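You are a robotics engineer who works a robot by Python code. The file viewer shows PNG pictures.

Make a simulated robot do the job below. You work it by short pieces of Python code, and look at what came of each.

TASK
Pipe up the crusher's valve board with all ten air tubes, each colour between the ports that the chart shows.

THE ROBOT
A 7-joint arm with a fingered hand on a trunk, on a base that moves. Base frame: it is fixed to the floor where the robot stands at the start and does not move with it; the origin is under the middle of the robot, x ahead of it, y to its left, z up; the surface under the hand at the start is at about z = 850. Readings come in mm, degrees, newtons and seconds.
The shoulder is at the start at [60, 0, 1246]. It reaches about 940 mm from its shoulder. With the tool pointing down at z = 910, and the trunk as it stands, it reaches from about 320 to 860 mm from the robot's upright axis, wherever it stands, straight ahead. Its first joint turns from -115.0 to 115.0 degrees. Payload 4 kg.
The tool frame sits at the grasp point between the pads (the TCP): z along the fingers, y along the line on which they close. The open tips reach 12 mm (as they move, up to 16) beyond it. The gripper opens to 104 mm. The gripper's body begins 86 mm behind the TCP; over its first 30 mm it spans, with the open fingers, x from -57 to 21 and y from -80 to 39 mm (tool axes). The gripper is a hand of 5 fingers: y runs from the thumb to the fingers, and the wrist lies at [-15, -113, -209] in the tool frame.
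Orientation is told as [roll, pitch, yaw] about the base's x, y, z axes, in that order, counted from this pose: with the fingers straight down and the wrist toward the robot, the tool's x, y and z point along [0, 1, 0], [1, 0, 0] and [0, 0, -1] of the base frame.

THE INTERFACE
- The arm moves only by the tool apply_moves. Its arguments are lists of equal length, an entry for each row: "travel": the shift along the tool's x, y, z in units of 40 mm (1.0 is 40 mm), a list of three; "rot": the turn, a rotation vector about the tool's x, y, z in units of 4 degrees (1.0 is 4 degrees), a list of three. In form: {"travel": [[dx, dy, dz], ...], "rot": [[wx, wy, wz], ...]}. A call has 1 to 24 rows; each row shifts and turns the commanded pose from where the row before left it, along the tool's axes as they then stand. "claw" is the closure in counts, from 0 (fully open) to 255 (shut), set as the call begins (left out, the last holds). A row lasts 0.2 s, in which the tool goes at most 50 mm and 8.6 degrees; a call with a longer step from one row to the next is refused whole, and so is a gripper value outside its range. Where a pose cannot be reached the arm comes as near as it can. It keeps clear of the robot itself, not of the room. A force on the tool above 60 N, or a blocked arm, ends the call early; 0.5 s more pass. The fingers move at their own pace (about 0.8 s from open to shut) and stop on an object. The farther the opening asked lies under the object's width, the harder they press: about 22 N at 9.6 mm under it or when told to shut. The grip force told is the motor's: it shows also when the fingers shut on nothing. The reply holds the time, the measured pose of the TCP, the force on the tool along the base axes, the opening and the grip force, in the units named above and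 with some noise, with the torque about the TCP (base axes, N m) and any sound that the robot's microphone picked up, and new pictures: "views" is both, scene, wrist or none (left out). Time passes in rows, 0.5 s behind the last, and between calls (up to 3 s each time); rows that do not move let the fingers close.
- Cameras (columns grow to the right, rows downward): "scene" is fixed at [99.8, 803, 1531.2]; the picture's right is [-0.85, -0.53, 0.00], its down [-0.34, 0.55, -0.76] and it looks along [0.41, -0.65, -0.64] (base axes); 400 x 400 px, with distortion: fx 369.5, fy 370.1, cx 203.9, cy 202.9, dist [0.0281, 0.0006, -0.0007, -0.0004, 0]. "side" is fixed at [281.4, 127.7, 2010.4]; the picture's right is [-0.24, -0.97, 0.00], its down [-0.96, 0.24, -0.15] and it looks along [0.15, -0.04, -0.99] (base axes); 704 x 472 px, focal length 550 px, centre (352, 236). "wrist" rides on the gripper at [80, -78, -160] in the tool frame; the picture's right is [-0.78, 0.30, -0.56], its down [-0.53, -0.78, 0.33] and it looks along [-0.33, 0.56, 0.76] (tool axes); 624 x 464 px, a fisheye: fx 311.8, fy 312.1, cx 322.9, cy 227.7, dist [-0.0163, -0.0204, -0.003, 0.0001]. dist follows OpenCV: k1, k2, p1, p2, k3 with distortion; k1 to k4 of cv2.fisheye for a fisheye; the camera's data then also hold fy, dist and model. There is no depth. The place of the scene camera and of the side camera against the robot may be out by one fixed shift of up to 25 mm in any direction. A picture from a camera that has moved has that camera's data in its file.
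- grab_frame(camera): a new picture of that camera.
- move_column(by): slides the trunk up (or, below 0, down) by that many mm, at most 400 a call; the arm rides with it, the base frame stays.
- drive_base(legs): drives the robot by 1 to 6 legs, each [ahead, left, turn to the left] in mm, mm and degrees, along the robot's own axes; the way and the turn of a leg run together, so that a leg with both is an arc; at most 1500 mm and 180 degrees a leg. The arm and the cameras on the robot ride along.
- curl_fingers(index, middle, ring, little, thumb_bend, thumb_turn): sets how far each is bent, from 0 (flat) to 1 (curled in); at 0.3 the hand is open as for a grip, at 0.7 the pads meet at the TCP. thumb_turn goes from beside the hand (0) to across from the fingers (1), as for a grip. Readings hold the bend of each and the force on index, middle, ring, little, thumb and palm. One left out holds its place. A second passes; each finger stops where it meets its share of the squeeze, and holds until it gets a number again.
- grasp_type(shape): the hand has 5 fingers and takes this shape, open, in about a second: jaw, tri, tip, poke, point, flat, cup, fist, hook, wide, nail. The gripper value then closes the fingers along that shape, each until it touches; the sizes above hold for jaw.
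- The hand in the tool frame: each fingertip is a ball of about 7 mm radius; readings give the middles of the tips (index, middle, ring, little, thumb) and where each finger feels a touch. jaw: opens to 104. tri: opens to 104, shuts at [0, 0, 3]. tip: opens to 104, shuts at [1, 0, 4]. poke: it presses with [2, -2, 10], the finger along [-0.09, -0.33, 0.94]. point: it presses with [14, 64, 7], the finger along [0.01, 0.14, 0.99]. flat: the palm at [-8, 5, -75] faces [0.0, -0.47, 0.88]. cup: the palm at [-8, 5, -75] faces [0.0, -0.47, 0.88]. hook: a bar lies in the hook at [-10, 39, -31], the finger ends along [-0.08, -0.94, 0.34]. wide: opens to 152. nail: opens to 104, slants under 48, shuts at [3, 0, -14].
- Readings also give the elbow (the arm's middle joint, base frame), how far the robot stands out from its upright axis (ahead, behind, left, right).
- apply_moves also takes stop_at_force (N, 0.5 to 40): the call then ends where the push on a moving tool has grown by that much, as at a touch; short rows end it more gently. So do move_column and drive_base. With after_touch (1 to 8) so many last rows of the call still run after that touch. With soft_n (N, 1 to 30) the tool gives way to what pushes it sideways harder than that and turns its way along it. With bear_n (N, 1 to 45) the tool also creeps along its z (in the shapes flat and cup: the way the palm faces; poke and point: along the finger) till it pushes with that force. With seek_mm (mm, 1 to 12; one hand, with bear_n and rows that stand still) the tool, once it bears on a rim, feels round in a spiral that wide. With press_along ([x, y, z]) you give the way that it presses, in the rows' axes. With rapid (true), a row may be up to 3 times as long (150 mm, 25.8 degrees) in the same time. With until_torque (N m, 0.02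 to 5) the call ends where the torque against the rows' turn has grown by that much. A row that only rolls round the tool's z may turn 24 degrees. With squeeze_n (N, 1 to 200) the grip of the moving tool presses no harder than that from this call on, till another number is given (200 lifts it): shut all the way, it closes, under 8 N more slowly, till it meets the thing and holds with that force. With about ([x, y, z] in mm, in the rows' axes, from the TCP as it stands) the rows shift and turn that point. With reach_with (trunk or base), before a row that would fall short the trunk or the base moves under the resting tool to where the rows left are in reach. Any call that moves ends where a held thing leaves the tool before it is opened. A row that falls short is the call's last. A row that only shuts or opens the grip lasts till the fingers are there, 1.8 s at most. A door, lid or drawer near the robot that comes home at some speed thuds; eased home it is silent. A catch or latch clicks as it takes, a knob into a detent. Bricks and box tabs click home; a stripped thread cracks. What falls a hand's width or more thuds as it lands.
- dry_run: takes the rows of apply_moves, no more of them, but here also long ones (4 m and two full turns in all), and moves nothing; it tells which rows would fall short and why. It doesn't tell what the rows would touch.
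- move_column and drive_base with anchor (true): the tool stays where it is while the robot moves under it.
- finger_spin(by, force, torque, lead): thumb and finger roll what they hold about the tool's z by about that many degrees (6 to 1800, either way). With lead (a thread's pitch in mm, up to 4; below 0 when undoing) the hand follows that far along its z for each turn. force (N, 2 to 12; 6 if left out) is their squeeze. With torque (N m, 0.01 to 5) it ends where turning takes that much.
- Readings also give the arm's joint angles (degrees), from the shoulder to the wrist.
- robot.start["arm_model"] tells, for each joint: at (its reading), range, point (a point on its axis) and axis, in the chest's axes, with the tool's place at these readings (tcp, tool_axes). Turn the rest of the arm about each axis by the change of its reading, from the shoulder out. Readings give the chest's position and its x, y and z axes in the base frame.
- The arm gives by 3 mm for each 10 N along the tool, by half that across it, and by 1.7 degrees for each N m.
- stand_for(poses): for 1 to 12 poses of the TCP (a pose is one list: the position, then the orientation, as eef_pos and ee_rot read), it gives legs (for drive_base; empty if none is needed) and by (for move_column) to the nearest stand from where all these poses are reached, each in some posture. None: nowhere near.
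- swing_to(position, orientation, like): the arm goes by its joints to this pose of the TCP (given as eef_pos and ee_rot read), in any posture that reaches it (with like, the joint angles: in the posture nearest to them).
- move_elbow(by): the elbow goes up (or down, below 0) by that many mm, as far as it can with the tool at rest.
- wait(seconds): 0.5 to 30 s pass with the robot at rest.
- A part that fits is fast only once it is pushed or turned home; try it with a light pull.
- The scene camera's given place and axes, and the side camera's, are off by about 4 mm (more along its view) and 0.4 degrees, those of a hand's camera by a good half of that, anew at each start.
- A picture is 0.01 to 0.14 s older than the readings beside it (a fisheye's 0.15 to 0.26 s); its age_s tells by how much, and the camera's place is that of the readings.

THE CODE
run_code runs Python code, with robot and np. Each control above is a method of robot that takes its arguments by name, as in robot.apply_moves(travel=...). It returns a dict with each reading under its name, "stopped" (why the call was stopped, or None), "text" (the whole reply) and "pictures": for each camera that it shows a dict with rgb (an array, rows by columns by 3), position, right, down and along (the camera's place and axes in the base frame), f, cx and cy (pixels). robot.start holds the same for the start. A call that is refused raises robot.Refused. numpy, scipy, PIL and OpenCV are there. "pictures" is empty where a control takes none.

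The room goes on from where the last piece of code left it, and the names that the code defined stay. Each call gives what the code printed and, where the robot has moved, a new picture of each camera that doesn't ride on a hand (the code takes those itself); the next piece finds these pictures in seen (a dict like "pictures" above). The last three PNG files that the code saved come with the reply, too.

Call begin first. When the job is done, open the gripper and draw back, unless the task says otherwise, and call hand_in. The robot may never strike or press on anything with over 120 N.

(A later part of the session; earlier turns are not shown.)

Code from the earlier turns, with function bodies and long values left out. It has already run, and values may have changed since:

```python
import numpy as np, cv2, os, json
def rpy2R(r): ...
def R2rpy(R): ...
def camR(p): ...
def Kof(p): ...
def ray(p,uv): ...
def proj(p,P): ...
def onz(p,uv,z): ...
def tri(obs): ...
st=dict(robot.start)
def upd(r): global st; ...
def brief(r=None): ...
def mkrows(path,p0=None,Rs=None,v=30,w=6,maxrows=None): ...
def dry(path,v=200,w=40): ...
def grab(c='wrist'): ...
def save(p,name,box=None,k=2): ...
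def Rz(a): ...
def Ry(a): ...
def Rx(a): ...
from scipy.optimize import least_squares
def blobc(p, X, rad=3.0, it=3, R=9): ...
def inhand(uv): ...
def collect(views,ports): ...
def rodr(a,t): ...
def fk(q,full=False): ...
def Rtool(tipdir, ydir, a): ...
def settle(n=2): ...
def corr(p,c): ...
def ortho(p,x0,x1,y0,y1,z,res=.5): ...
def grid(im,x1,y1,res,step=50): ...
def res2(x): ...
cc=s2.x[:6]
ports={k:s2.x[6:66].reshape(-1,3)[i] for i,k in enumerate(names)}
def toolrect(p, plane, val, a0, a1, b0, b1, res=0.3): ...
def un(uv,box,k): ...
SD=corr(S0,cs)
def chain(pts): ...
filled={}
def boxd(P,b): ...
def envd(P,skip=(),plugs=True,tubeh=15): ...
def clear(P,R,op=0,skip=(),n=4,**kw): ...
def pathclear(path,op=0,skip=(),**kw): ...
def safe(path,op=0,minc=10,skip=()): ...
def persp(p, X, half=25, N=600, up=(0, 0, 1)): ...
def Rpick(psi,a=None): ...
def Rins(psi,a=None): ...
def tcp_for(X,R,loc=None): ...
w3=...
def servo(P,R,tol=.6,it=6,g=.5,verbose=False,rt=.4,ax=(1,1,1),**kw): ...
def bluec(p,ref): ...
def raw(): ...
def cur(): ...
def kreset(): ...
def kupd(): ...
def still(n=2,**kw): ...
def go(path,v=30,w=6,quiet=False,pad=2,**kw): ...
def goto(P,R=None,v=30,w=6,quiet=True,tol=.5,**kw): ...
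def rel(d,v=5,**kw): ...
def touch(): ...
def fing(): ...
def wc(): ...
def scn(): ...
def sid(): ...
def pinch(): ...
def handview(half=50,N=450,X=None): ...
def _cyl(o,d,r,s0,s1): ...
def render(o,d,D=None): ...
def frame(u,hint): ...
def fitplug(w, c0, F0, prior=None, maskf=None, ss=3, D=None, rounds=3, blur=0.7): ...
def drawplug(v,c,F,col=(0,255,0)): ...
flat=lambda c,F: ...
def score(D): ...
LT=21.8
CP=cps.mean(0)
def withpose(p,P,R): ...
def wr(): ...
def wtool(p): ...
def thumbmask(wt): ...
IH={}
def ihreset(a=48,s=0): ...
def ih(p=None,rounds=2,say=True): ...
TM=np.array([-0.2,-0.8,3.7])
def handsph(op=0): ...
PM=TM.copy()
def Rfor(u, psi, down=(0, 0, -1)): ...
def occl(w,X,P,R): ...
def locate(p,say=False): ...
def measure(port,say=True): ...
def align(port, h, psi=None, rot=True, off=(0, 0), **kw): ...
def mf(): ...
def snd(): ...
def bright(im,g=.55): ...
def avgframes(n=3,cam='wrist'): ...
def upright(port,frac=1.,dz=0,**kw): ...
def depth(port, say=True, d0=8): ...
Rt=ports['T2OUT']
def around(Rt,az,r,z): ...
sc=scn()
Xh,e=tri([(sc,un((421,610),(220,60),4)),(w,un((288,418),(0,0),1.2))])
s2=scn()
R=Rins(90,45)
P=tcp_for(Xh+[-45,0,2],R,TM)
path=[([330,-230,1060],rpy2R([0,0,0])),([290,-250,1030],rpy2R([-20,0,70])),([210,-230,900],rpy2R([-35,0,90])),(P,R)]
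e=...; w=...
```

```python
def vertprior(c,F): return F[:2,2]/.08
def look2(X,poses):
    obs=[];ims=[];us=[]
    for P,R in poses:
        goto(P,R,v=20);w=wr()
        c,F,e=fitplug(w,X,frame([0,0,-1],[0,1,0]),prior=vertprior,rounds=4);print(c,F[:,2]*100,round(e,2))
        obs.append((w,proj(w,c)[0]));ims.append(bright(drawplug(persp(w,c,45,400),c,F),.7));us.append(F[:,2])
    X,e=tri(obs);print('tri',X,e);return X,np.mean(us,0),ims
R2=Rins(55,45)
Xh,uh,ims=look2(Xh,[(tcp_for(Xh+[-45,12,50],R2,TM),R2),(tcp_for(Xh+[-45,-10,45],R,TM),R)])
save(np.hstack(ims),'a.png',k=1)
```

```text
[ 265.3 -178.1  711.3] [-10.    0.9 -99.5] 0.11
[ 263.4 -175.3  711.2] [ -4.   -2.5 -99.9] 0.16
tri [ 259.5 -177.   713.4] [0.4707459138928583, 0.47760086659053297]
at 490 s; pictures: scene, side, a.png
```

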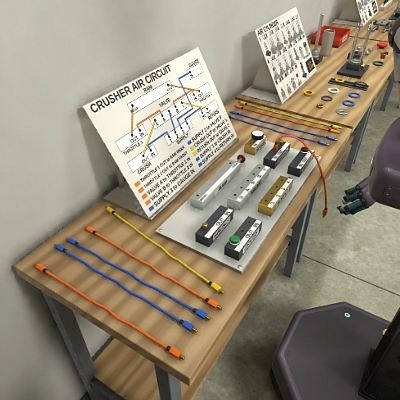

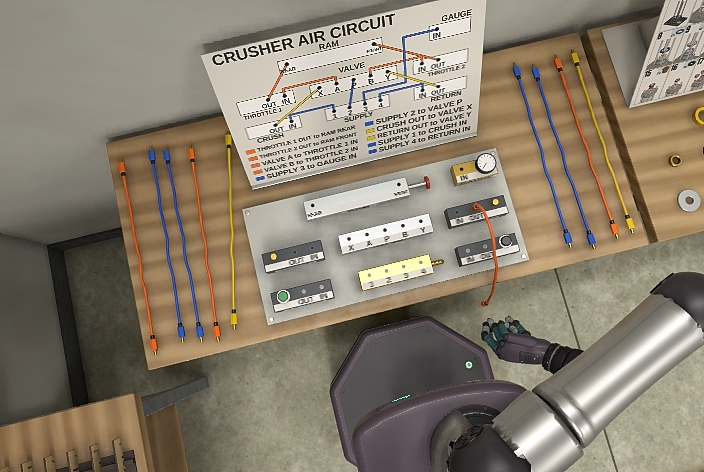

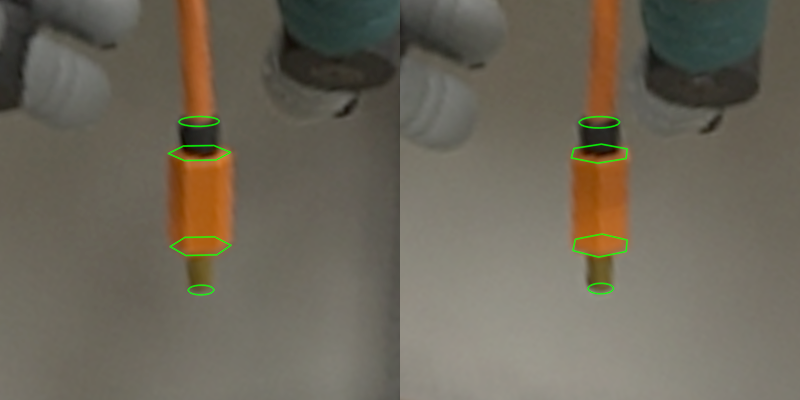

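```python
R=Rins(90,48);G=Xh+[.5,0,2]
goto(tcp_for(G+[-35,0,0],R,TM),R,v=15);goto(tcp_for(G,R,TM),R,v=5);still(3)
w=wr();c,F,e=fitplug(w,Xh,frame([0,0,-1],[0,1,0]),prior=vertprior,rounds=3);print(c,F[:,2]*100,e)
ims=[bright(drawplug(persp(w,c,32,400),c,F),.7)]
if np.linalg.norm(c-Xh)<6:
    still(10,claw=255,squeeze_n=3);fing();ihreset(48,2);IH['held']=True;ims.append(bright(ih(),.7))
    still(5,claw=255,squeeze_n=8);fing();ims.append(bright(ih(),.7))
save(np.hstack(ims),'a.png',k=1)
```

```text
[ 261.6 -175.9  713.8] [ -5.3  -2.1 -99.8] 0.1613296344482298
w 3.7 gf 3.6 ff [2.2, 1.6, 0.0, 0.0, 4.0, 0.1] tips [8.9, 7.3, 5.2] [0.0, -15.7, 3.5] ['touch: [[7.1, 3.0, 5.2], [-7.4, 4.4, 1.8], -, -, [-0.4, -8.6, 4.3]]'] F [-1.0, 0.2, 0.0]
inhand a 45.1 yaw -5.6 s 1.4 c [ 0.3 -3.5  4.8] tip [15.7 -5.7 20.1] e 0.17
w 2.7 gf 8.3 ff [5.2, 3.4, 0.1, 0.0, 8.1, 0.0] tips [9.7, 7.4, 4.7] [-1.5, -12.6, 3.4] ['touch: [[6.9, 3.1, 6.5], [-5.5, 4.6, 1.3], -, -, [0.9, -7.3, 2.8]]'] F [-0.4, -0.5, 0.6]
inhand a 31.7 yaw -9.3 s 2.2 c [ 0.6 -1.7  5.7] tip [11.9 -5.2 24. ] e 0.17
at 498 s; pictures: scene, side, a.png
```

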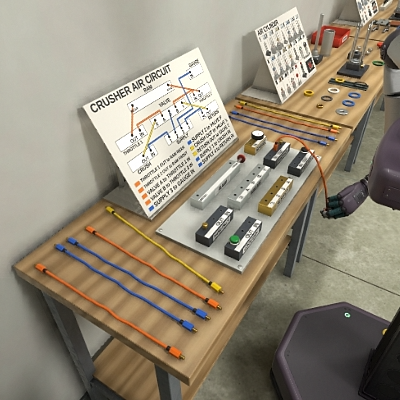

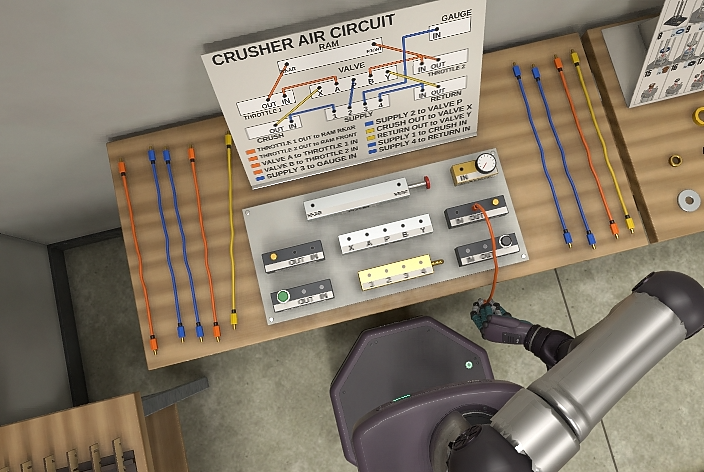

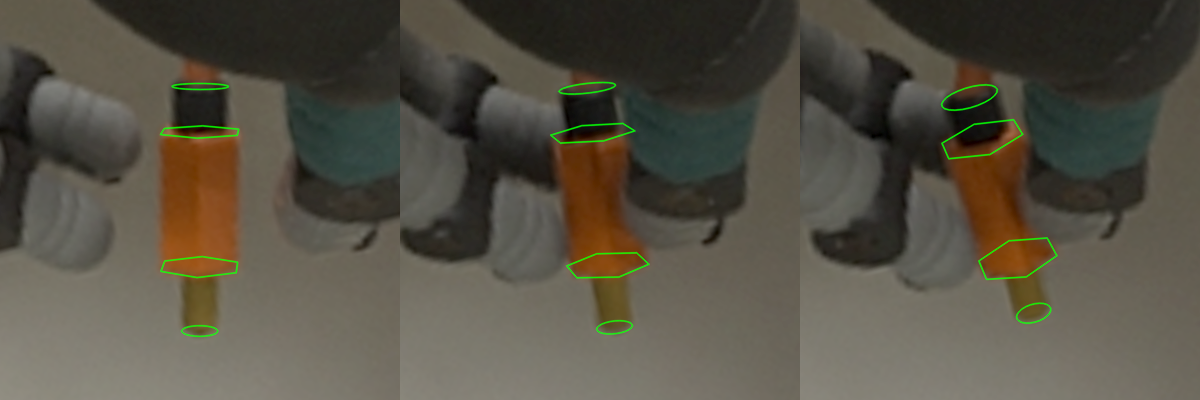

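```python
def tippose(X,psi):
    R=Rfor(IH['u'],psi);return (np.array(X,float)-R@IH['tip'],R)
path=[tippose([245,-177,730],90),tippose([235,-170,960],88),tippose(around(Rt,150,200,990),60),tippose(around(Rt,120,190,990),30),tippose(around(Rt,90,180,980),5),tippose(ports['FRONT']+[0,0,60],-15)]
if safe(path,minc=8):
    go(path[:2],v=20);fing();ims=[bright(ih(),.7)]
    go(path[2:],v=20,w=5);fing();ims.append(bright(ih(),.7));print(st['joint angles'])
    save(np.hstack(ims),'a.png',k=1);save(IH['p'],'b.png',k=1.5)
```

```text
NOT OK (31.4, 'mid', 'table', [252.0, -176.0, 731.0]) would fall short: row 4, 5, 6, 7 (row 4: the arm would meet the robot's body; short by 26.0 mm and 6.0 degrees; another posture of the arm reaches the last pose; with reach_with the robot looks for a place from which the rows are in reach)
fingertips at the last pose, as now bent (base frame): [[553.0, -23.0, 970.0], [547.0, -37.0, 981.0], [531.0, -10.0, 1045.0], [527.0, -16.0, 1057.0], [530.0, -26.0, 975.0]]
at 498 s; pictures: scene, side
```

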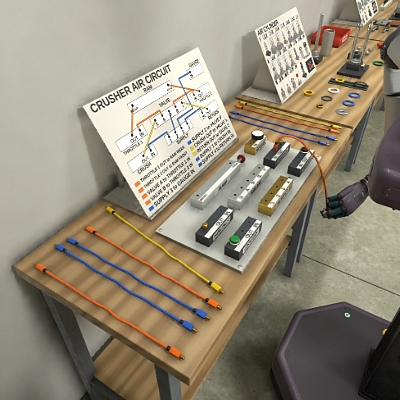

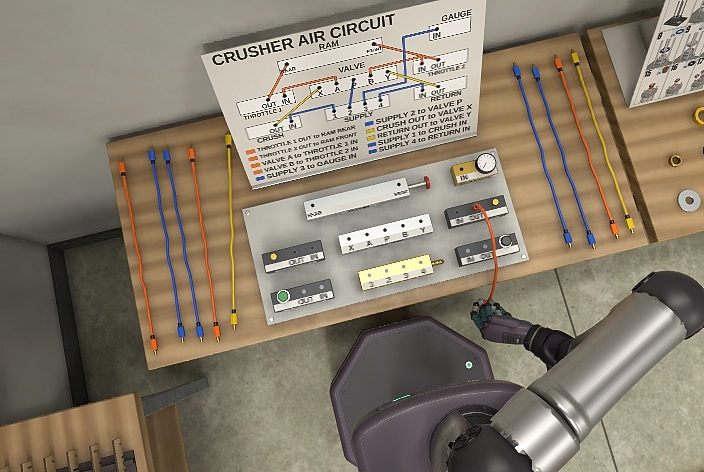

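```python
r=upd(robot.drive_base(legs=[[-150,0,0]],anchor=True));kreset();still(2);brief();print(st['robot x, y, heading'],st['joint angles'])
ims=[bright(ih(),.7)]
if safe(path,minc=8):
    go(path[:2],v=20);fing();ims.append(bright(ih(),.7))
    go(path[2:],v=20,w=5);fing();ims.append(bright(ih(),.7));print(st['joint angles'])
    save(np.hstack(ims),'a.png',k=1);save(IH['p'],'b.png',k=1.5)
```

```text
t 502.9 pos [258.9, -175.4, 717.2] rot [-48.0, 0.0, 89.9] F [-0.1, 0.6, 0.4] T [0.04, 0.02, -0.02] w 3.1 ff [7.2, 2.9, 0.1, 0.0, 8.6, 0.1] stop None ['mean force: [0.01, -0.12, 0.22]', 'touch: [[7.2, 4.5, 4.8], [-6.5, 4.5, 1.3], -, -, [0.9, -8.0, 2.0]]', "joints allow a turn about the tool's z of: [80.0, -140.0]"]
[-148.0, -0.9, -0.0] [52.5, 94.6, -2.7, 85.0, -97.6, -60.6, -61.6]
inhand a 32.2 yaw -8.1 s 1.5 c [ 0.2 -1.6  5.1] tip [11.7 -4.7 23.4] e 0.17
t 506.7 pos [230.8, -169.0, 989.1] rot [-31.8, -9.4, 88.3] F [-0.5, 0.1, 0.3] T [0.01, -0.02, 0.01] w 3.1 ff [5.0, 3.4, 0.0, 0.0, 8.1, 0.1] stop None ['mean force: [-0.35, 0.18, 0.31]', 'touch: [[7.1, 2.9, 5.9], [-6.4, 3.7, 0.7], -, -, [-0.3, -8.4, 2.5]]', "joints allow a turn about the tool's z of: [110.0, -190.0]"]
w 3.1 gf 8.0 ff [5.0, 3.4, 0.0, 0.0, 8.1, 0.1] tips [10.1, 6.4, 5.6] [-1.1, -12.8, 2.8] ['touch: [[7.1, 2.9, 5.9], [-6.4, 3.7, 0.7], -, -, [-0.3, -8.4, 2.5]]'] F [-0.5, 0.1, 0.3]
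inhand a 29.5 yaw -11.8 s 1.9 c [-0.  -1.1  5.8] tip [10.5 -5.5 24.4] e 0.33
t 513.1 pos [541.9, -28.2, 978.8] rot [-31.8, -9.5, -15.0] F [0.4, 0.1, -0.9] T [0.0, 0.02, -0.03] w 3.2 ff [4.6, 5.0, 0.0, 0.1, 5.9, 0.1] stop None ['mean force: [0.28, 0.46, -1.11]', 'touch: [[5.4, 2.6, 3.4], [-5.9, 2.8, 4.3], -, -, [-0.4, -5.0, 3.1]]', "joints allow a turn about the tool's z of: [90.0, -50.0]"]
w 3.2 gf 7.7 ff [4.6, 5.0, 0.0, 0.1, 5.9, 0.1] tips [9.5, 4.0, 3.8] [-0.9, -10.0, 2.1] ['touch: [[5.4, 2.6, 3.4], [-5.9, 2.8, 4.3], -, -, [-0.4, -5.0, 3.1]]'] F [0.4, 0.1, -0.9]
inhand a 43.3 yaw -24.0 s -2.0 c [-1.8 -0.1  2.6] tip [11.8 -9.  17.1] e 0.53
[-14.7, 60.9, -5.4, 80.1, 94.7, -40.5, -89.5]
at 513 s; pictures: scene, side, a.png, b.png
```

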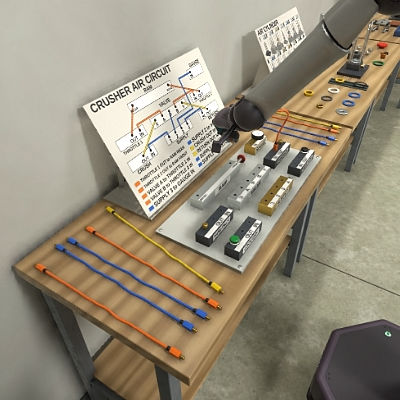

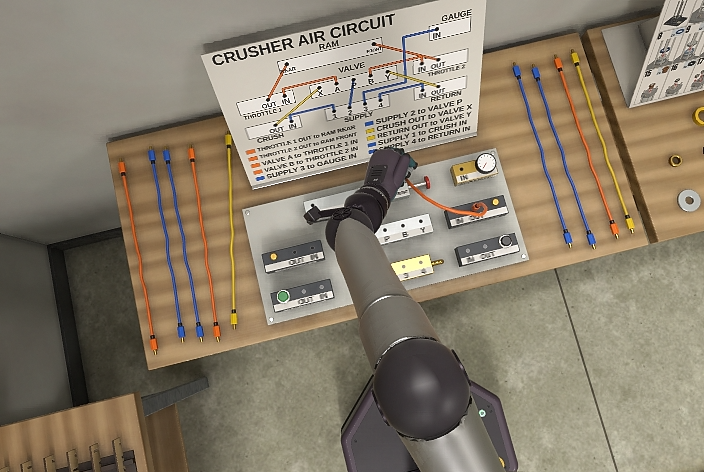

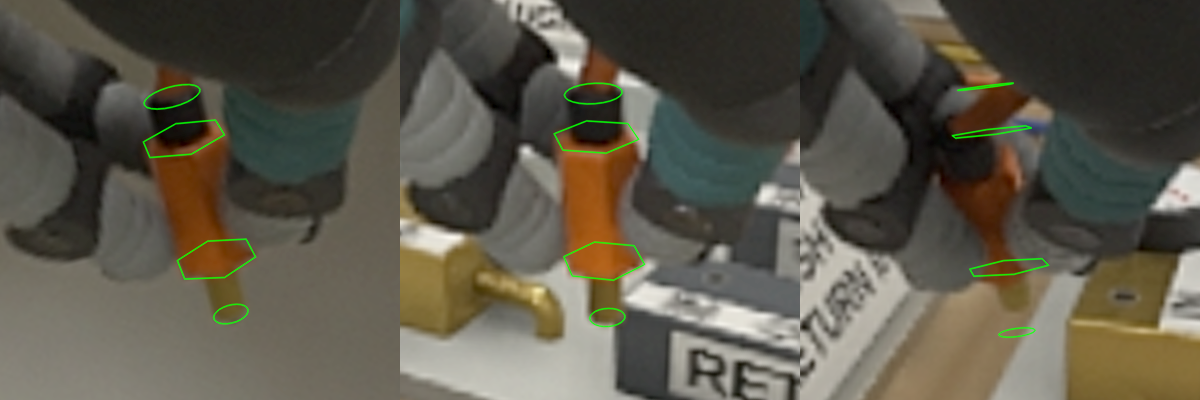

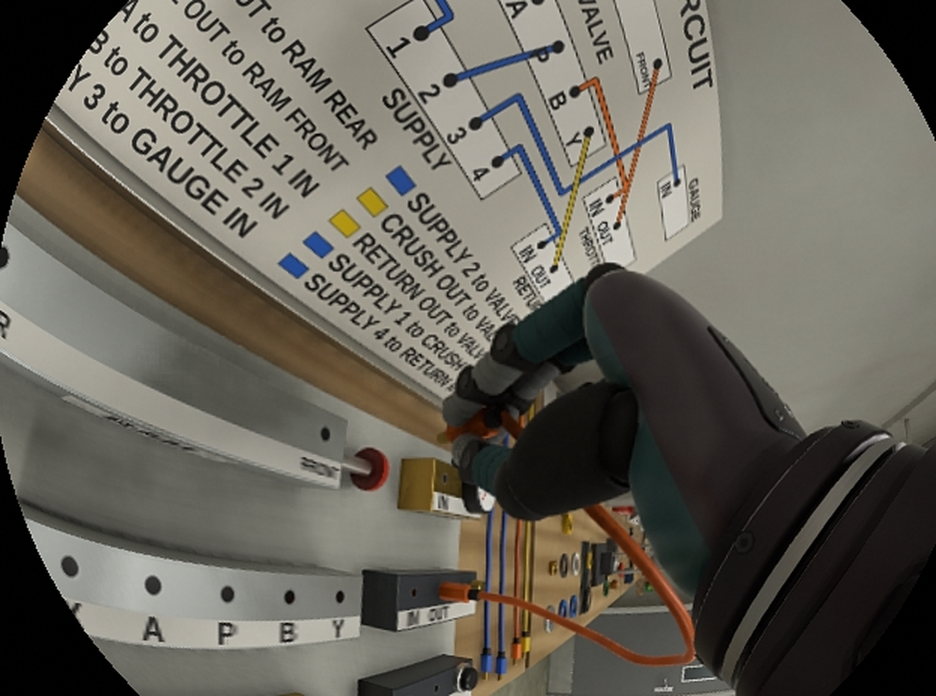

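```python
def ihm(p=None,starts=(-10,10,30),yaws=(0,),say=True):
    p=p or grab();best=None;F0=IH['F'].copy()
    for a in starts:
        for yw in yaws:
            u=np.array([np.sin(np.radians(a)),np.sin(np.radians(yw)),np.cos(np.radians(a))]);u/=np.linalg.norm(u)
            IH.update(c=PM+[0,1,0]+u*1.5,F=frame(u,F0[:,0]));im=ih(p,rounds=3,say=say)
            if best is None or IH['e']<best[0]['e']: best=(dict(IH),im)
    IH.update(best[0]);return best[1]
p=avgframes(2);im=ihm(p,yaws=(0,-10));print(IH['a'],IH['yaw'])
save(np.hstack([bright(im,.6),bright(persp(wtool(p),IH['c'],32,400,up=cur()[1].T@[0,0,1])['rgb'],.6)]),'a.png',k=1.5);fing()
```

```text
inhand a -1.7 yaw -1.5 s 2.9 c [-0.6  2.9  6.7] tip [-1.2  2.3 28.5] e 0.31
inhand a -4.2 yaw -15.7 s -1.7 c [ 0.  -0.2  2.1] tip [-1.6 -6.1 23. ] e 0.30
inhand a 4.7 yaw -15.4 s 1.1 c [-0.1  3.1  5.9] tip [ 1.6 -2.7 26.9] e 0.26
inhand a 5.1 yaw -17.5 s 1.0 c [-0.1  2.6  5.9] tip [ 1.8 -3.9 26.6] e 0.29
inhand a 20.4 yaw 11.2 s -2.5 c [-1.1 -3.2  1.8] tip [ 6.4  1.  21.8] e 0.46
inhand a 42.9 yaw -25.2 s -1.8 c [-1.1  0.9  2.8] tip [12.4 -8.4 17.3] e 0.63
4.658684789463809 -15.35979635889726
w 3.2 gf 7.7 ff [4.6, 5.0, 0.0, 0.1, 5.9, 0.1] tips [9.5, 4.0, 3.8] [-0.9, -10.0, 2.1] ['touch: [[5.4, 2.6, 3.4], [-5.9, 2.8, 4.3], -, -, [-0.4, -5.0, 3.1]]'] F [0.4, 0.1, -0.9]
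at 513 s; pictures: a.png
```

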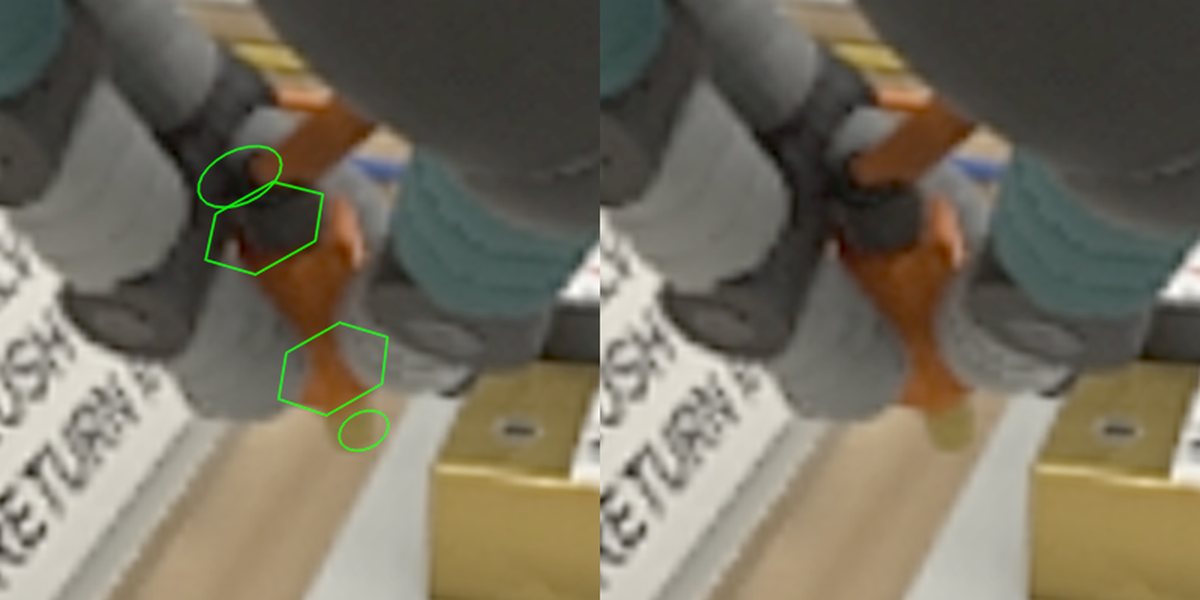

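```python
def twopoint(v,uv_tip,uv_col,y0=1.5):
    r1=ray(v,uv_tip)[0];r2=ray(v,uv_col)[0];o=v['position']
    def f(t):
        T=o+t[0]*r1;C=o+t[1]*r2;u=(T-C)/np.linalg.norm(T-C);m=T+u*((PM-T)@u)
        n=np.cross([0,1,0],u);n/=np.linalg.norm(n)
        return [(np.linalg.norm(T-C)-40)/.3,(m-PM)@n/1.,(m[1]-y0)/1.5]
    s=least_squares(f,[215,185]);T=o+s.x[0]*r1;C=o+s.x[1]*r2;u=(T-C)/np.linalg.norm(T-C)
    print('two-point a %.1f yaw %.1f'%(np.degrees(np.arctan2(u[0],u[2])),np.degrees(np.arcsin(u[1]))),'c',T-u*LT,'tip',T,np.round(s.fun,1));return T-u*LT,u
v=persp(wtool(p),IH['c'],32,400,up=cur()[1].T@[0,0,1])
c,u=twopoint(v,un((350,425),(0,0),1.5),un((272,178),(0,0),1.5))
def fingermask(wt,index=False):
    cs_=[((0,-12.5,3.3),8.3),((.5,-17.5,-6),8.5),((1,-22.5,-16),9.5),((2,-28,-33),11),((3,-33,-50),15)]
    if index: cs_+=[((9,8.5,4),7.3),((9.3,14,-4),7.5),((9.5,20,-12),8)]
    L=[(proj(wt,c)[0],r*312/np.linalg.norm(np.array(c)-CP)) for c,r in cs_]
    def m(xx,yy):
        o=np.zeros(xx.shape,bool)
        for uv,r in L: o|=np.hypot(xx-uv[0],yy-uv[1])<r
        return o
    return m
def thumbmask(wt): return fingermask(wt,IH['F'][0,2]<.3)
IH.update(c=c,F=frame(u,IH['F'][:,0]));a=drawplug(v,IH['c'],IH['F']);im=ih(p)
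save(np.hstack([bright(a,.6),bright(im,.6)]),'a.png',k=1.5)
```

```text
two-point a 5.4 yaw -7.2 c [-0.1  1.5  4.7] tip [ 2.  -1.2 26.3] [-0.   0.   0.1]
inhand a 5.4 yaw -15.8 s 1.5 c [-0.4  2.6  6.2] tip [ 1.6 -3.3 27.1] e 0.31
at 513 s; pictures: a.png
```

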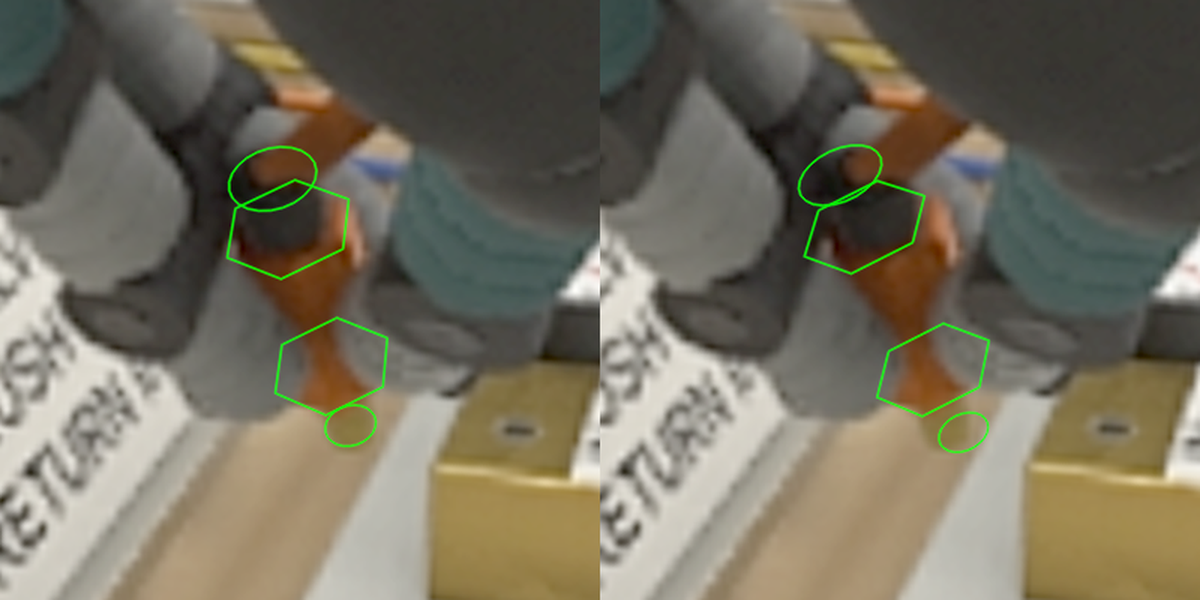

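```python
def ih(p=None,rounds=2,say=True):
    p=p or grab();wt=wtool(p);groove=IH['F'][0,2]<.3
    def pr(c,F):
        u=F[:,2];n=np.cross([0,1,0],u);n/=np.linalg.norm(n);m=c+u*((PM-c)@u)
        return np.array([(c-PM)@n/.35]+([(m[1]-1.3)/.5] if groove else []))
    m0=fingermask(wt,groove);mk=m0
    if groove:
        u=IH['F'][:,2];b,t=proj(wt,[IH['c']-u*11.5,IH['c']+u*11]);d=(t-b)/np.linalg.norm(t-b)
        mk=lambda xx,yy:m0(xx,yy)|((xx-b[0])*d[0]+(yy-b[1])*d[1]<0)
    c,F,e=fitplug(wt,IH['c'],IH['F'],prior=pr,maskf=mk,rounds=rounds)
    u=F[:,2];IH.update(c=c,F=F,e=e,p=p,u=u,tip=c+u*LT,a=np.degrees(np.arctan2(u[0],u[2])),yaw=np.degrees(np.arcsin(u[1])),s=(c-PM)@u)
    if say: print('inhand a %.1f yaw %.1f s %.1f c %s tip %s e %.2f'%(IH['a'],IH['yaw'],IH['s'],c,IH['tip'],e))
    up=cur()[1].T@[0,0,1]
    return drawplug(persp(wt,c,32,400,up=up),c,F)
IH.update(c=c,F=frame(u,IH['F'][:,0]));ims=[bright(cv2.resize(ih(p,rounds=3),(420,420)),.6)]
path=[tippose(ports['FRONT']+[0,0,40],-15),tippose(ports['FRONT']+[0,0,14],-15)]
if safe(path,minc=5):
    go(path,v=10,w=4);ims.append(bright(measure('FRONT'),.7));align('FRONT',6);ims.append(bright(measure('FRONT'),.7));fing()
save(np.hstack(ims),'a.png',k=1.1)
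```

```text
inhand a 7.5 yaw -16.1 s 0.2 c [-0.1  1.6  4.6] tip [ 2.6 -4.4 25.3] e 0.37
t 515.6 pos [540.3, -27.6, 931.2] rot [-7.6, -16.0, -14.9] F [-0.2, -0.1, 0.1] T [0.0, -0.01, -0.01] w 2.9 ff [4.8, 4.8, 0.0, 0.0, 6.4, 0.0] stop None ['mean force: [-0.05, 0.39, -0.17]', 'touch: [[6.1, 2.7, 3.9], [-5.3, 3.9, 4.2], -, -, [-0.5, -4.6, 2.7]]', "joints allow a turn about the tool's z of: [320.0, -200.0]"]
locate [-1.  -0.3  3.5] [0.02, -0.07, 0.19] {'REAR': 0.2, 'FRONT': 0.3, 'X': 0.2, 'A': 0.1, 'P': 0.0, 'B': 0.2, 'Y': 0.3, 'T2IN': 0.2}
a 5.2 yaw -14.6 s 0.2 e 0.34 | tip-port [ 0.9 -0.9 17.4] tilt [ 0.9 -2.5]
locate [ 0.7 -0.   2. ] [-0.28, -0.05, 0.11] {'REAR': 0.1, 'X': 0.3, 'A': 0.7, 'P': 0.2, 'B': 0.1, 'Y': 0.2, 'T2IN': 0.4}
a 5.3 yaw -15.6 s 0.5 e 0.35 | tip-port [0.9 0.1 4.1] tilt [-0.9  0.1]
w 2.9 gf 8.1 ff [4.8, 4.9, 0.0, 0.1, 6.4, 0.0] tips [8.8, 4.8, 4.3] [-0.9, -10.0, 2.1] ['touch: [[6.1, 2.5, 4.1], [-5.8, 3.9, 4.0], -, -, [0.1, -3.8, 3.6]]'] F [0.2, -0.1, 0.7]
at 517 s; pictures: scene, side, a.png
```

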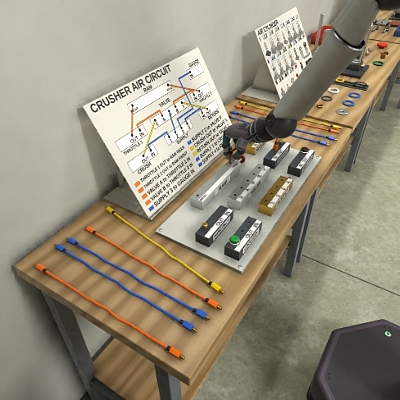

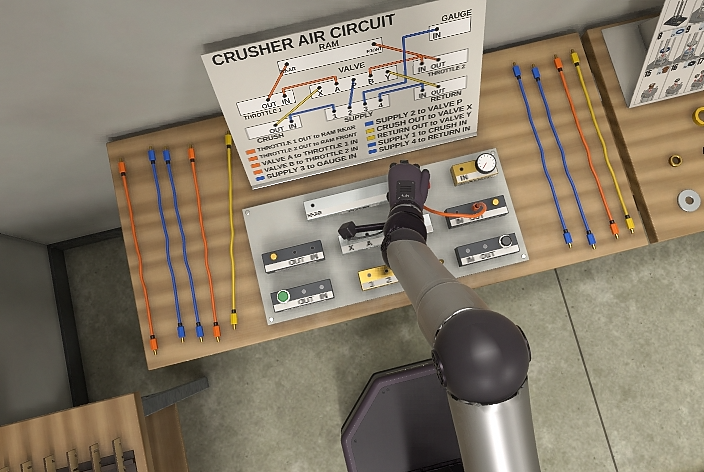

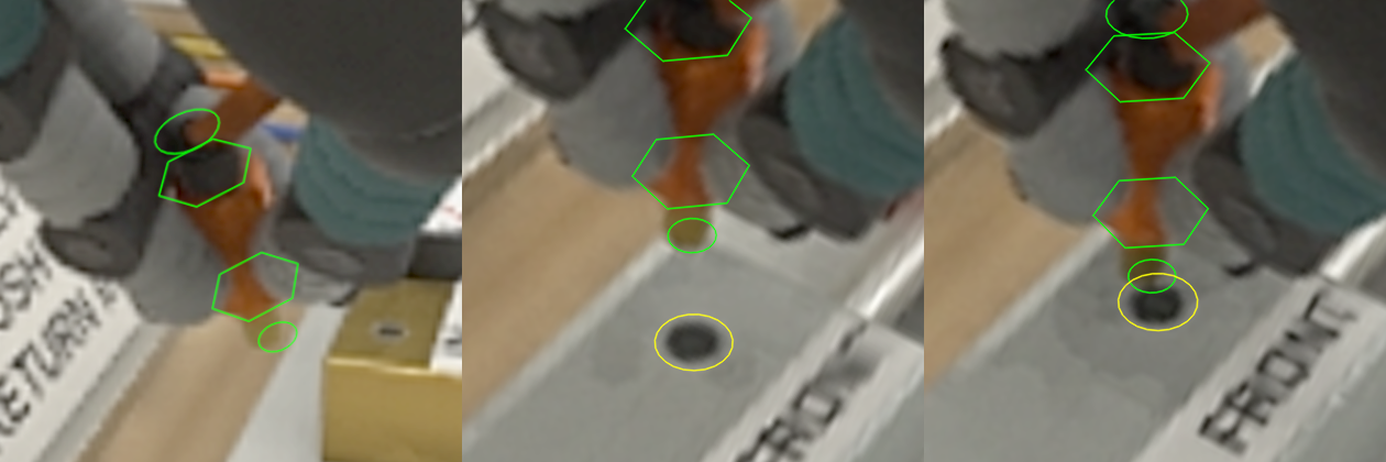

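```python
def setih(c,u):
    u=np.array(u,float)/np.linalg.norm(u);IH.update(c=np.array(c,float),F=frame(u,IH['F'][:,0]),u=u,tip=c+u*LT,a=np.degrees(np.arctan2(u[0],u[2])),yaw=np.degrees(np.arcsin(u[1])),s=(c-PM)@u,e=0)
def measure(port,say=False,fit=True,half=28,N=420):
    p=grab()
    if fit: ih(p,say=False)
    P,R=locate(p,say);tip=P+R@IH['tip'];u=R@IH['u']
    IH.update(P=P,R=R,err=tip-ports[port],uw=u,p=p)
    print('a %.1f yaw %.1f s %.1f e %.2f | tip-port %s tilt %s'%(IH['a'],IH['yaw'],IH['s'],IH['e'],IH['err'],np.degrees(u[:2])))
    w=withpose(p,P,R);X=ports[port];v=persp(w,tip+[0,0,14],half,N);IH['v']=dict(v);v['rgb']=drawplug(v,P+R@IH['c'],R@IH['F'])
    t=np.linspace(0,2*np.pi,24);im=v['rgb'];cv2.polylines(im,[np.round(proj(v,X+5*np.c_[np.cos(t),np.sin(t),0*t])*16).astype(np.int32)],True,(255,255,0),1,cv2.LINE_AA,4)
    return bright(im,.7)
setih(c,u);measure('FRONT',fit=False);align('FRONT',5);im=measure('FRONT',fit=False,N=700)
save(np.hstack([im,bright(IH['v']['rgb'],.7)]),'a.png',k=1)
```

```text
a 5.4 yaw -7.2 s 0.7 e 0.00 | tip-port [ 3.3 -1.   4.5] tilt [ 7.2 -2.1]
a 5.4 yaw -7.2 s 0.7 e 0.00 | tip-port [0.  0.6 2.8] tilt [-0.1  0. ]
at 518 s; pictures: scene, side, a.png
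```

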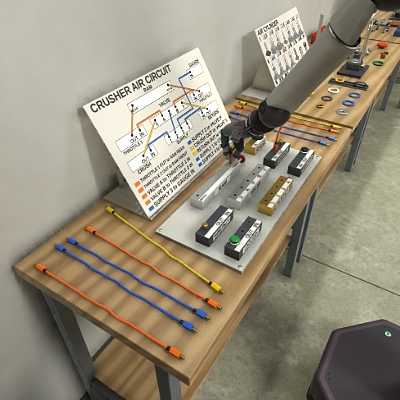

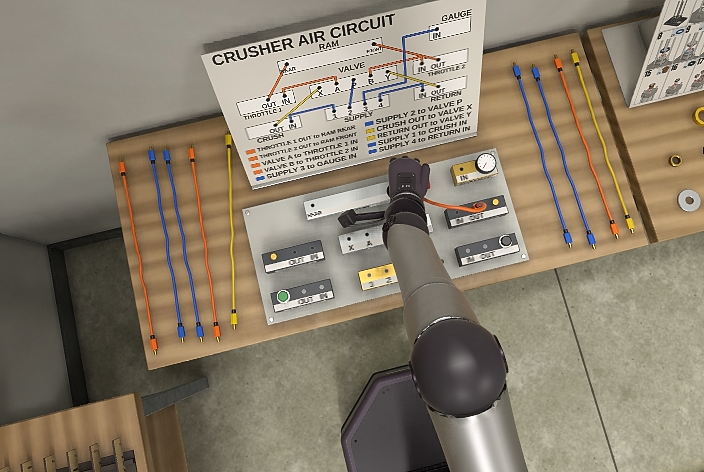

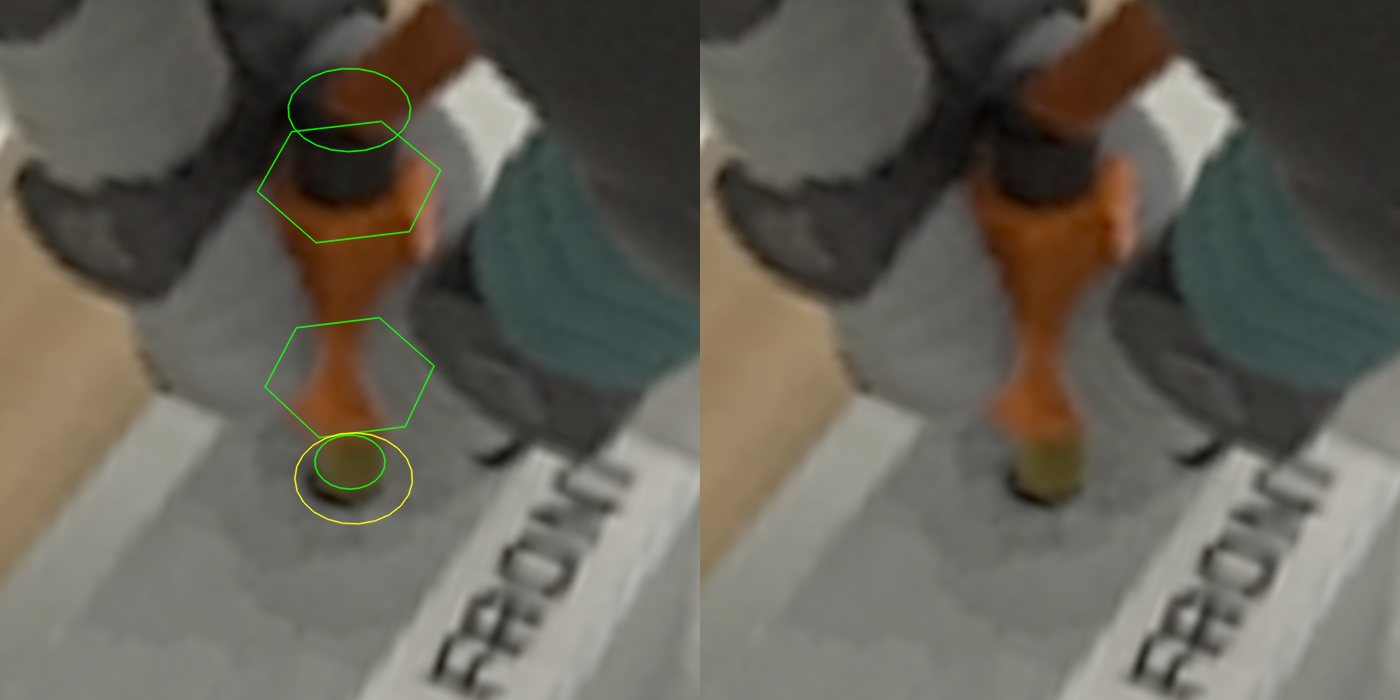

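```python
def push(n,step=1.5,fmax=12,**kw):
    tot=0
    for i in range(n):
        r=rel([0,0,-step],v=step,quiet=True,pad=2,**kw);tot+=step;f=mf();print('%.1f'%tot,f,[st['finger forces'][j] for j in (0,1,4)],snd() or '',end=' | ')
        if snd() or f[2]>fmax or r['stopped']: break
    print();return bool(snd())
push(5,fmax=4);ims=[measure('FRONT',fit=False)]
if mf()[2]<4 or IH['err'][2]<-3:
    push(6,fmax=9);ims.append(measure('FRONT',fit=False))
fing();save(np.hstack(ims),'a.png',k=1.3)
```

```text
1.5 [ 0.1  0.1 -0.2] [4.8, 4.9, 6.3]  | 3.0 [ 0.6 -0.1 -0. ] [4.8, 5.0, 6.4]  | 4.5 [-0.5 -0.3  2.6] [4.9, 5.3, 6.7]  | 6.0 [ 1.1 -0.9  2.5] [6.2, 7.1, 5.9]  | 7.5 [ 1.3 -1.7  3.8] [5.7, 6.8, 5.8]  | 
a 5.4 yaw -7.2 s 0.7 e 0.00 | tip-port [-0.4 -0.3 -4.7] tilt [-0.1 -0. ]
1.5 [ 1.2 -1.2  4.1] [6.0, 6.8, 5.7]  | 3.0 [ 1.  -0.4  5.4] [6.1, 6.5, 6.0]  | 4.5 [ 0.8 -1.1  6.5] [7.3, 8.2, 6.3]  | 6.0 [ 1.9 -0.5  7.3] [8.7, 9.4, 6.8]  | 7.5 [ 1.1 -0.8  9.4] [8.6, 9.0, 6.9]  | 
a 5.4 yaw -7.2 s 0.7 e 0.00 | tip-port [-0.6 -0.5 -7.9] tilt [ 0.1 -0.1]
w 2.0 gf 7.5 ff [8.6, 9.0, 0.0, 0.1, 6.9, 0.0] tips [9.1, 4.3, 3.9] [-1.9, -8.9, 2.2] ['touch: [[5.7, 3.0, 4.0], [-5.9, 3.4, 8.4], -, -, [-0.5, -4.0, 3.1]]'] F [1.2, -0.9, 9.2]
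at 526 s; pictures: scene, side, a.png
```

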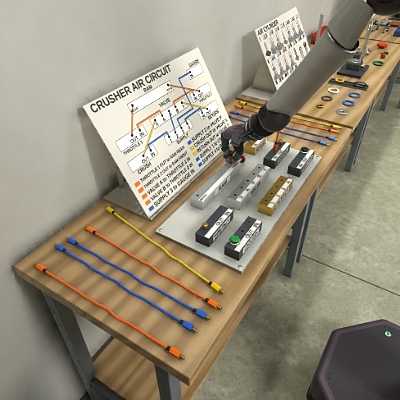

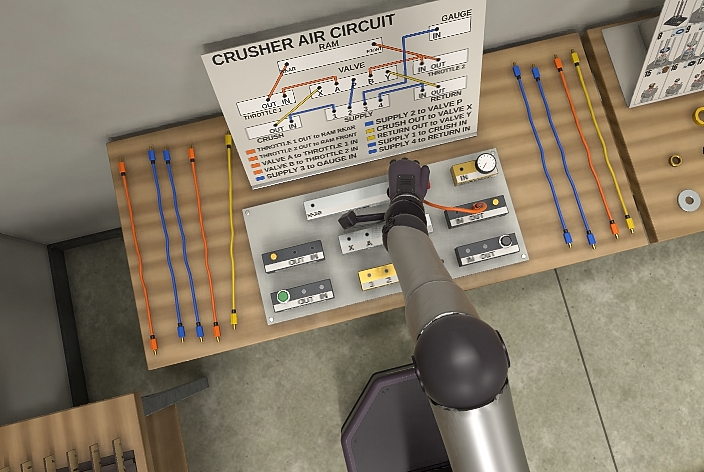

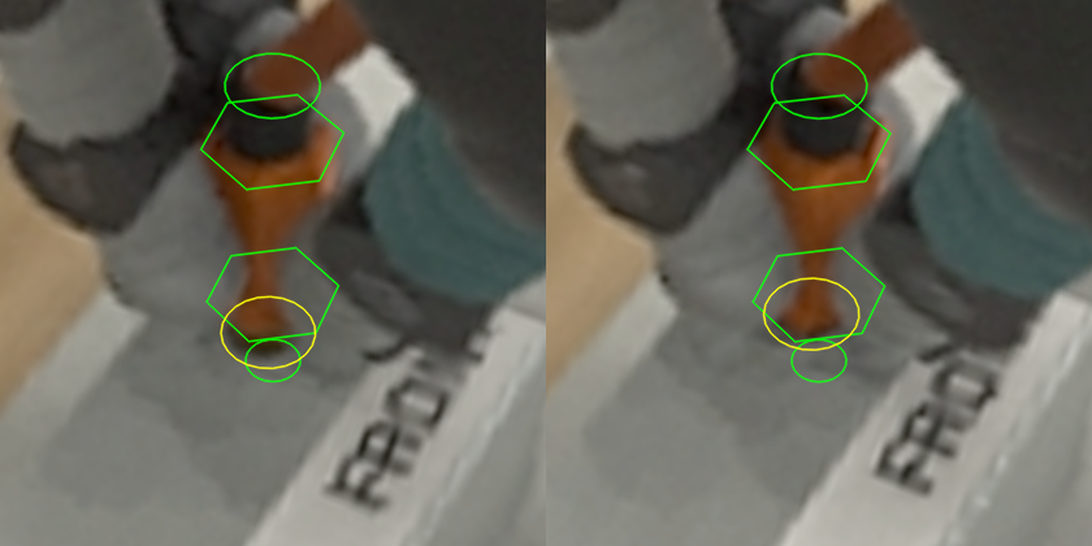

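```python
still(4,claw=255,squeeze_n=18);fing()
s=push(5,fmax=16);fing();save(measure('FRONT',fit=False),'a.png',k=1.3)
```

```text
w 0.8 gf 17.9 ff [13.9, 13.3, 0.1, 0.0, 15.1, 0.0] tips [7.7, 3.7, 4.2] [-3.0, -8.1, 1.9] ['touch: [[6.3, 2.8, 4.2], [-6.2, 4.3, 8.0], -, -, [-1.3, -3.4, 1.8]]'] F [1.7, 0.8, 8.0]
1.5 [ 0.8  0.5 10.3] [14.2, 13.2, 16.3]  | 3.0 [-0.4  0.1 12.1] [14.3, 13.9, 17.0]  | 4.5 [1.  0.6 8.8] [14.4, 13.7, 16.0] ['heard: snap'] | 
w 0.8 gf 18.1 ff [14.4, 13.7, 0.0, 0.1, 16.0, 0.0] tips [7.7, 3.7, 4.2] [-3.0, -8.1, 1.9] ['touch: [[5.5, 2.5, 4.2], [-5.4, 3.4, 8.3], -, -, [-1.4, -2.2, 1.8]]'] F [0.6, 0.9, 8.5]
a 5.4 yaw -7.2 s 0.7 e 0.00 | tip-port [  0.3  -0.2 -11.8] tilt [ 0.2 -0.1]
at 529 s; pictures: scene, side, a.png
```

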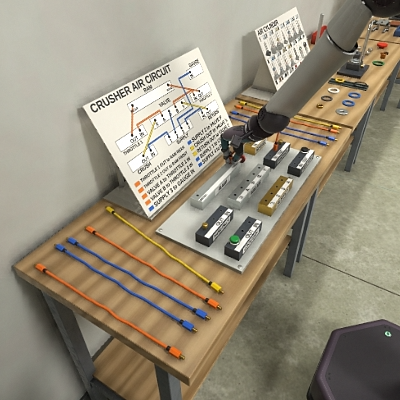

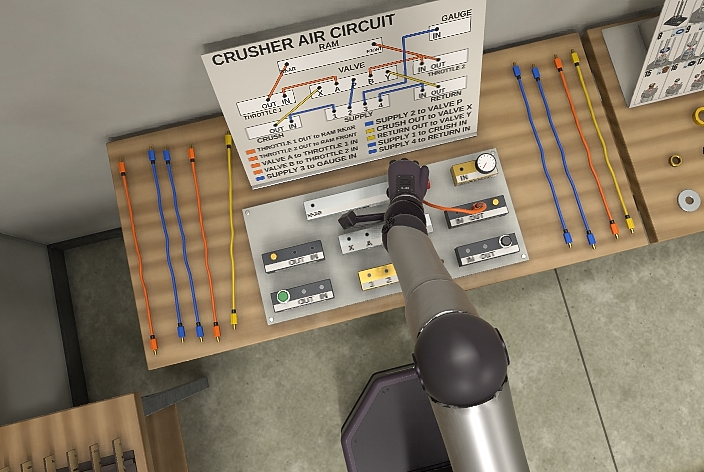

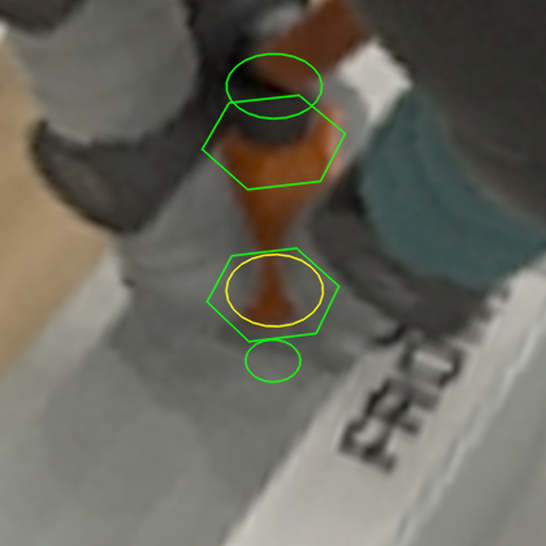

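```python
def tug():
    out=[]
    for i in range(10):
        f=mf()[2];rel([0,0,3 if f>5 else 1.5],v=3,quiet=True);out.append(round(float(mf()[2]),1))
        if mf()[2]<-2.5: break
    print('pull',out,snd());rel([0,0,-1.5],v=1.5,quiet=True)
def letgo(port,col,claw=205,back=45,up=70):
    still(4,claw=claw);IH['held']=False;filled[port]=col
    p_,R_=cur();d=R_[:,0]*[1,1,0];d/=np.linalg.norm(d)
    go([(p_+d*12+[0,0,12],R_),(p_+d*back+[0,0,up],R_)],v=10,quiet=True,stop_at_force=5);print('after',mf())
tug();letgo('FRONT','o')
dd,im,c,P,R_=depth('FRONT',d0=10);save(im,'a.png',k=1)
R=Rpick(90);path=[(cur()[0]+[-30,40,120],cur()[1]),([380,-50,1200],rpy2R([0,0,20])),([300,-330,1150],rpy2R([0,0,70]))]
if safe(path): go(path)
save(grab('scene'),'b.png',box=(200,60,360,220),k=5)
```

```text
pull [4.5, 3.2, 0.3, -1.1, -3.1] []
t 538.5 pos [518.2, -21.8, 907.6] rot [-5.2, -4.8, -15.5] F [-19.0, 2.5, 8.8] T [0.06, 0.05, -0.08] w 21.8 ff [35.9, 48.9, 0.0, 0.1, 0.0, 0.0] stop stopped in row 2: the force on the tool changed by as much as was asked; the commanded pose now lies on the row's line, as far along as the tool got ['touch: [[7.3, 27.0, 7.9], [-5.5, 25.4, 6.4], -, -, -]', "joints allow a turn about the tool's z of: [0.0, -140.0]", "stopped in row 2: the force on the tool changed by as much as was asked; the commanded pose now lies on the row's line, as far along as the tool got"]
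after [-19.    2.5   8.8]
FRONT depth 9.4 tilt [-3.7 -5.1] e 0.39
NOT OK (-7.4, 'mid', 'P_FRONT', [514.0, -17.0, 923.0]) every row is in reach
fingertips at the last pose, as now bent (base frame): [[306.0, -306.0, 1141.0], [322.0, -316.0, 1143.0], [328.0, -346.0, 1202.0], [338.0, -350.0, 1209.0], [301.0, -348.0, 1143.0]]
at 538 s; pictures: scene, side, a.png, b.png
```

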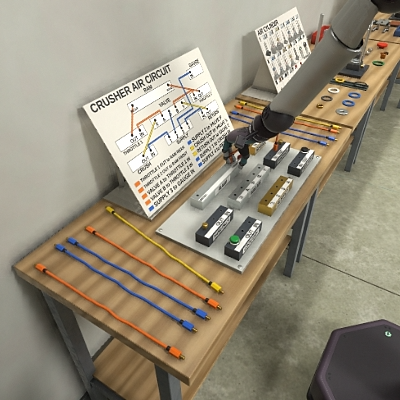

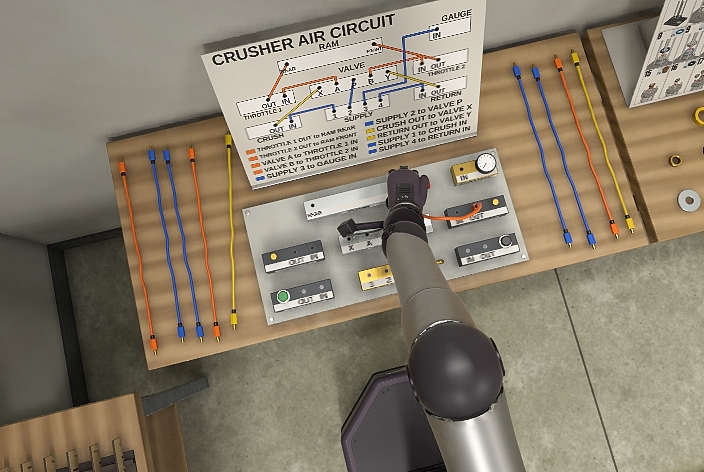

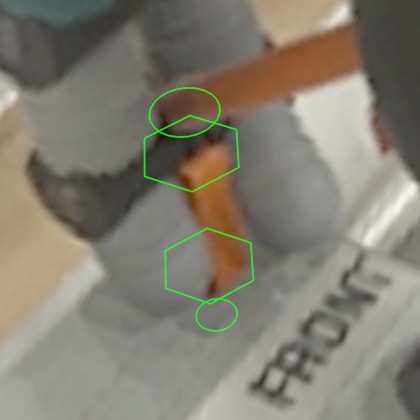

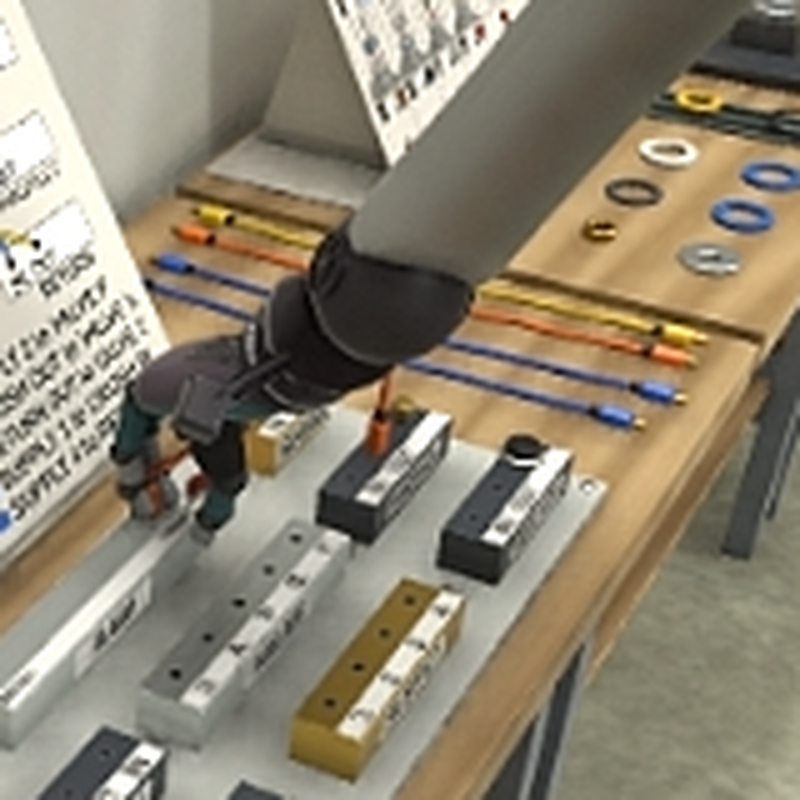

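```python
print(st['text']);print(cur(),R2rpy(cur()[1]))
p=grab();print(p['position'],raw()[0]+raw()[1]@CP)
w=withpose(p,*raw());save(bright(persp(w,ports['FRONT']+[0,0,15],50,700)['rgb'],.7),'a.png',k=1)
```

```text
clock: 538.5
eef_pos: [518.2, -21.8, 907.6]
ee_rot: [-5.2, -4.8, -15.5]
contact_force: [-19.0, 2.5, 8.8]
wrist_torque: [0.06, 0.05, -0.08]
gripper_width: 21.8
gripper_force: 0.0
shape: tri
bend: [0.57, 0.61, 0.95, 0.96, 0.62, 1.0]
finger forces: [35.9, 48.9, 0.0, 0.1, 0.0, 0.0]
fingertips: [[9.4, 22.0, 5.7], [-9.3, 19.4, 4.6], [-25.5, -7.1, -55.1], [-35.4, -7.5, -62.0], [0.0, -18.7, 3.2]]
touch: [[7.3, 27.0, 7.9], [-5.5, 25.4, 6.4], -, -, -]
joint angles: [-7.0, 62.3, -7.0, 88.0, 55.9, -14.4, -39.4]
elbow: [218.0, 39.6, 1406.9]
joints allow a turn about the tool's z of: [0.0, -140.0]
trunk travel left (down, up): [-825.0, 165.0]
robot x, y, heading: [-147.8, -0.9, -0.0]
stands out: [720.0, 276.0, 276.0, 276.0]
chest position: [-150.7, 1.0, 1246.0]
chest axes: [[1.0, 0.0001, 0.0009], [-0.0001, 1.0, -0.001], [-0.0009, 0.001, 1.0]]
stopped in row 2: the force on the tool changed by as much as was asked; the commanded pose now lies on the row's line, as far along as the tool got
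(array([518.2, -21.8, 907.6]), array([[ 0.3,  1. ,  0.1],
       [ 1. , -0.3, -0.1],
       [-0.1,  0.1, -1. ]])) [ -5.2  -4.8 -15.5]
[ 456.9   94.3 1051.9] [ 455.5   96.4 1054.4]
at 538 s; pictures: a.png
```

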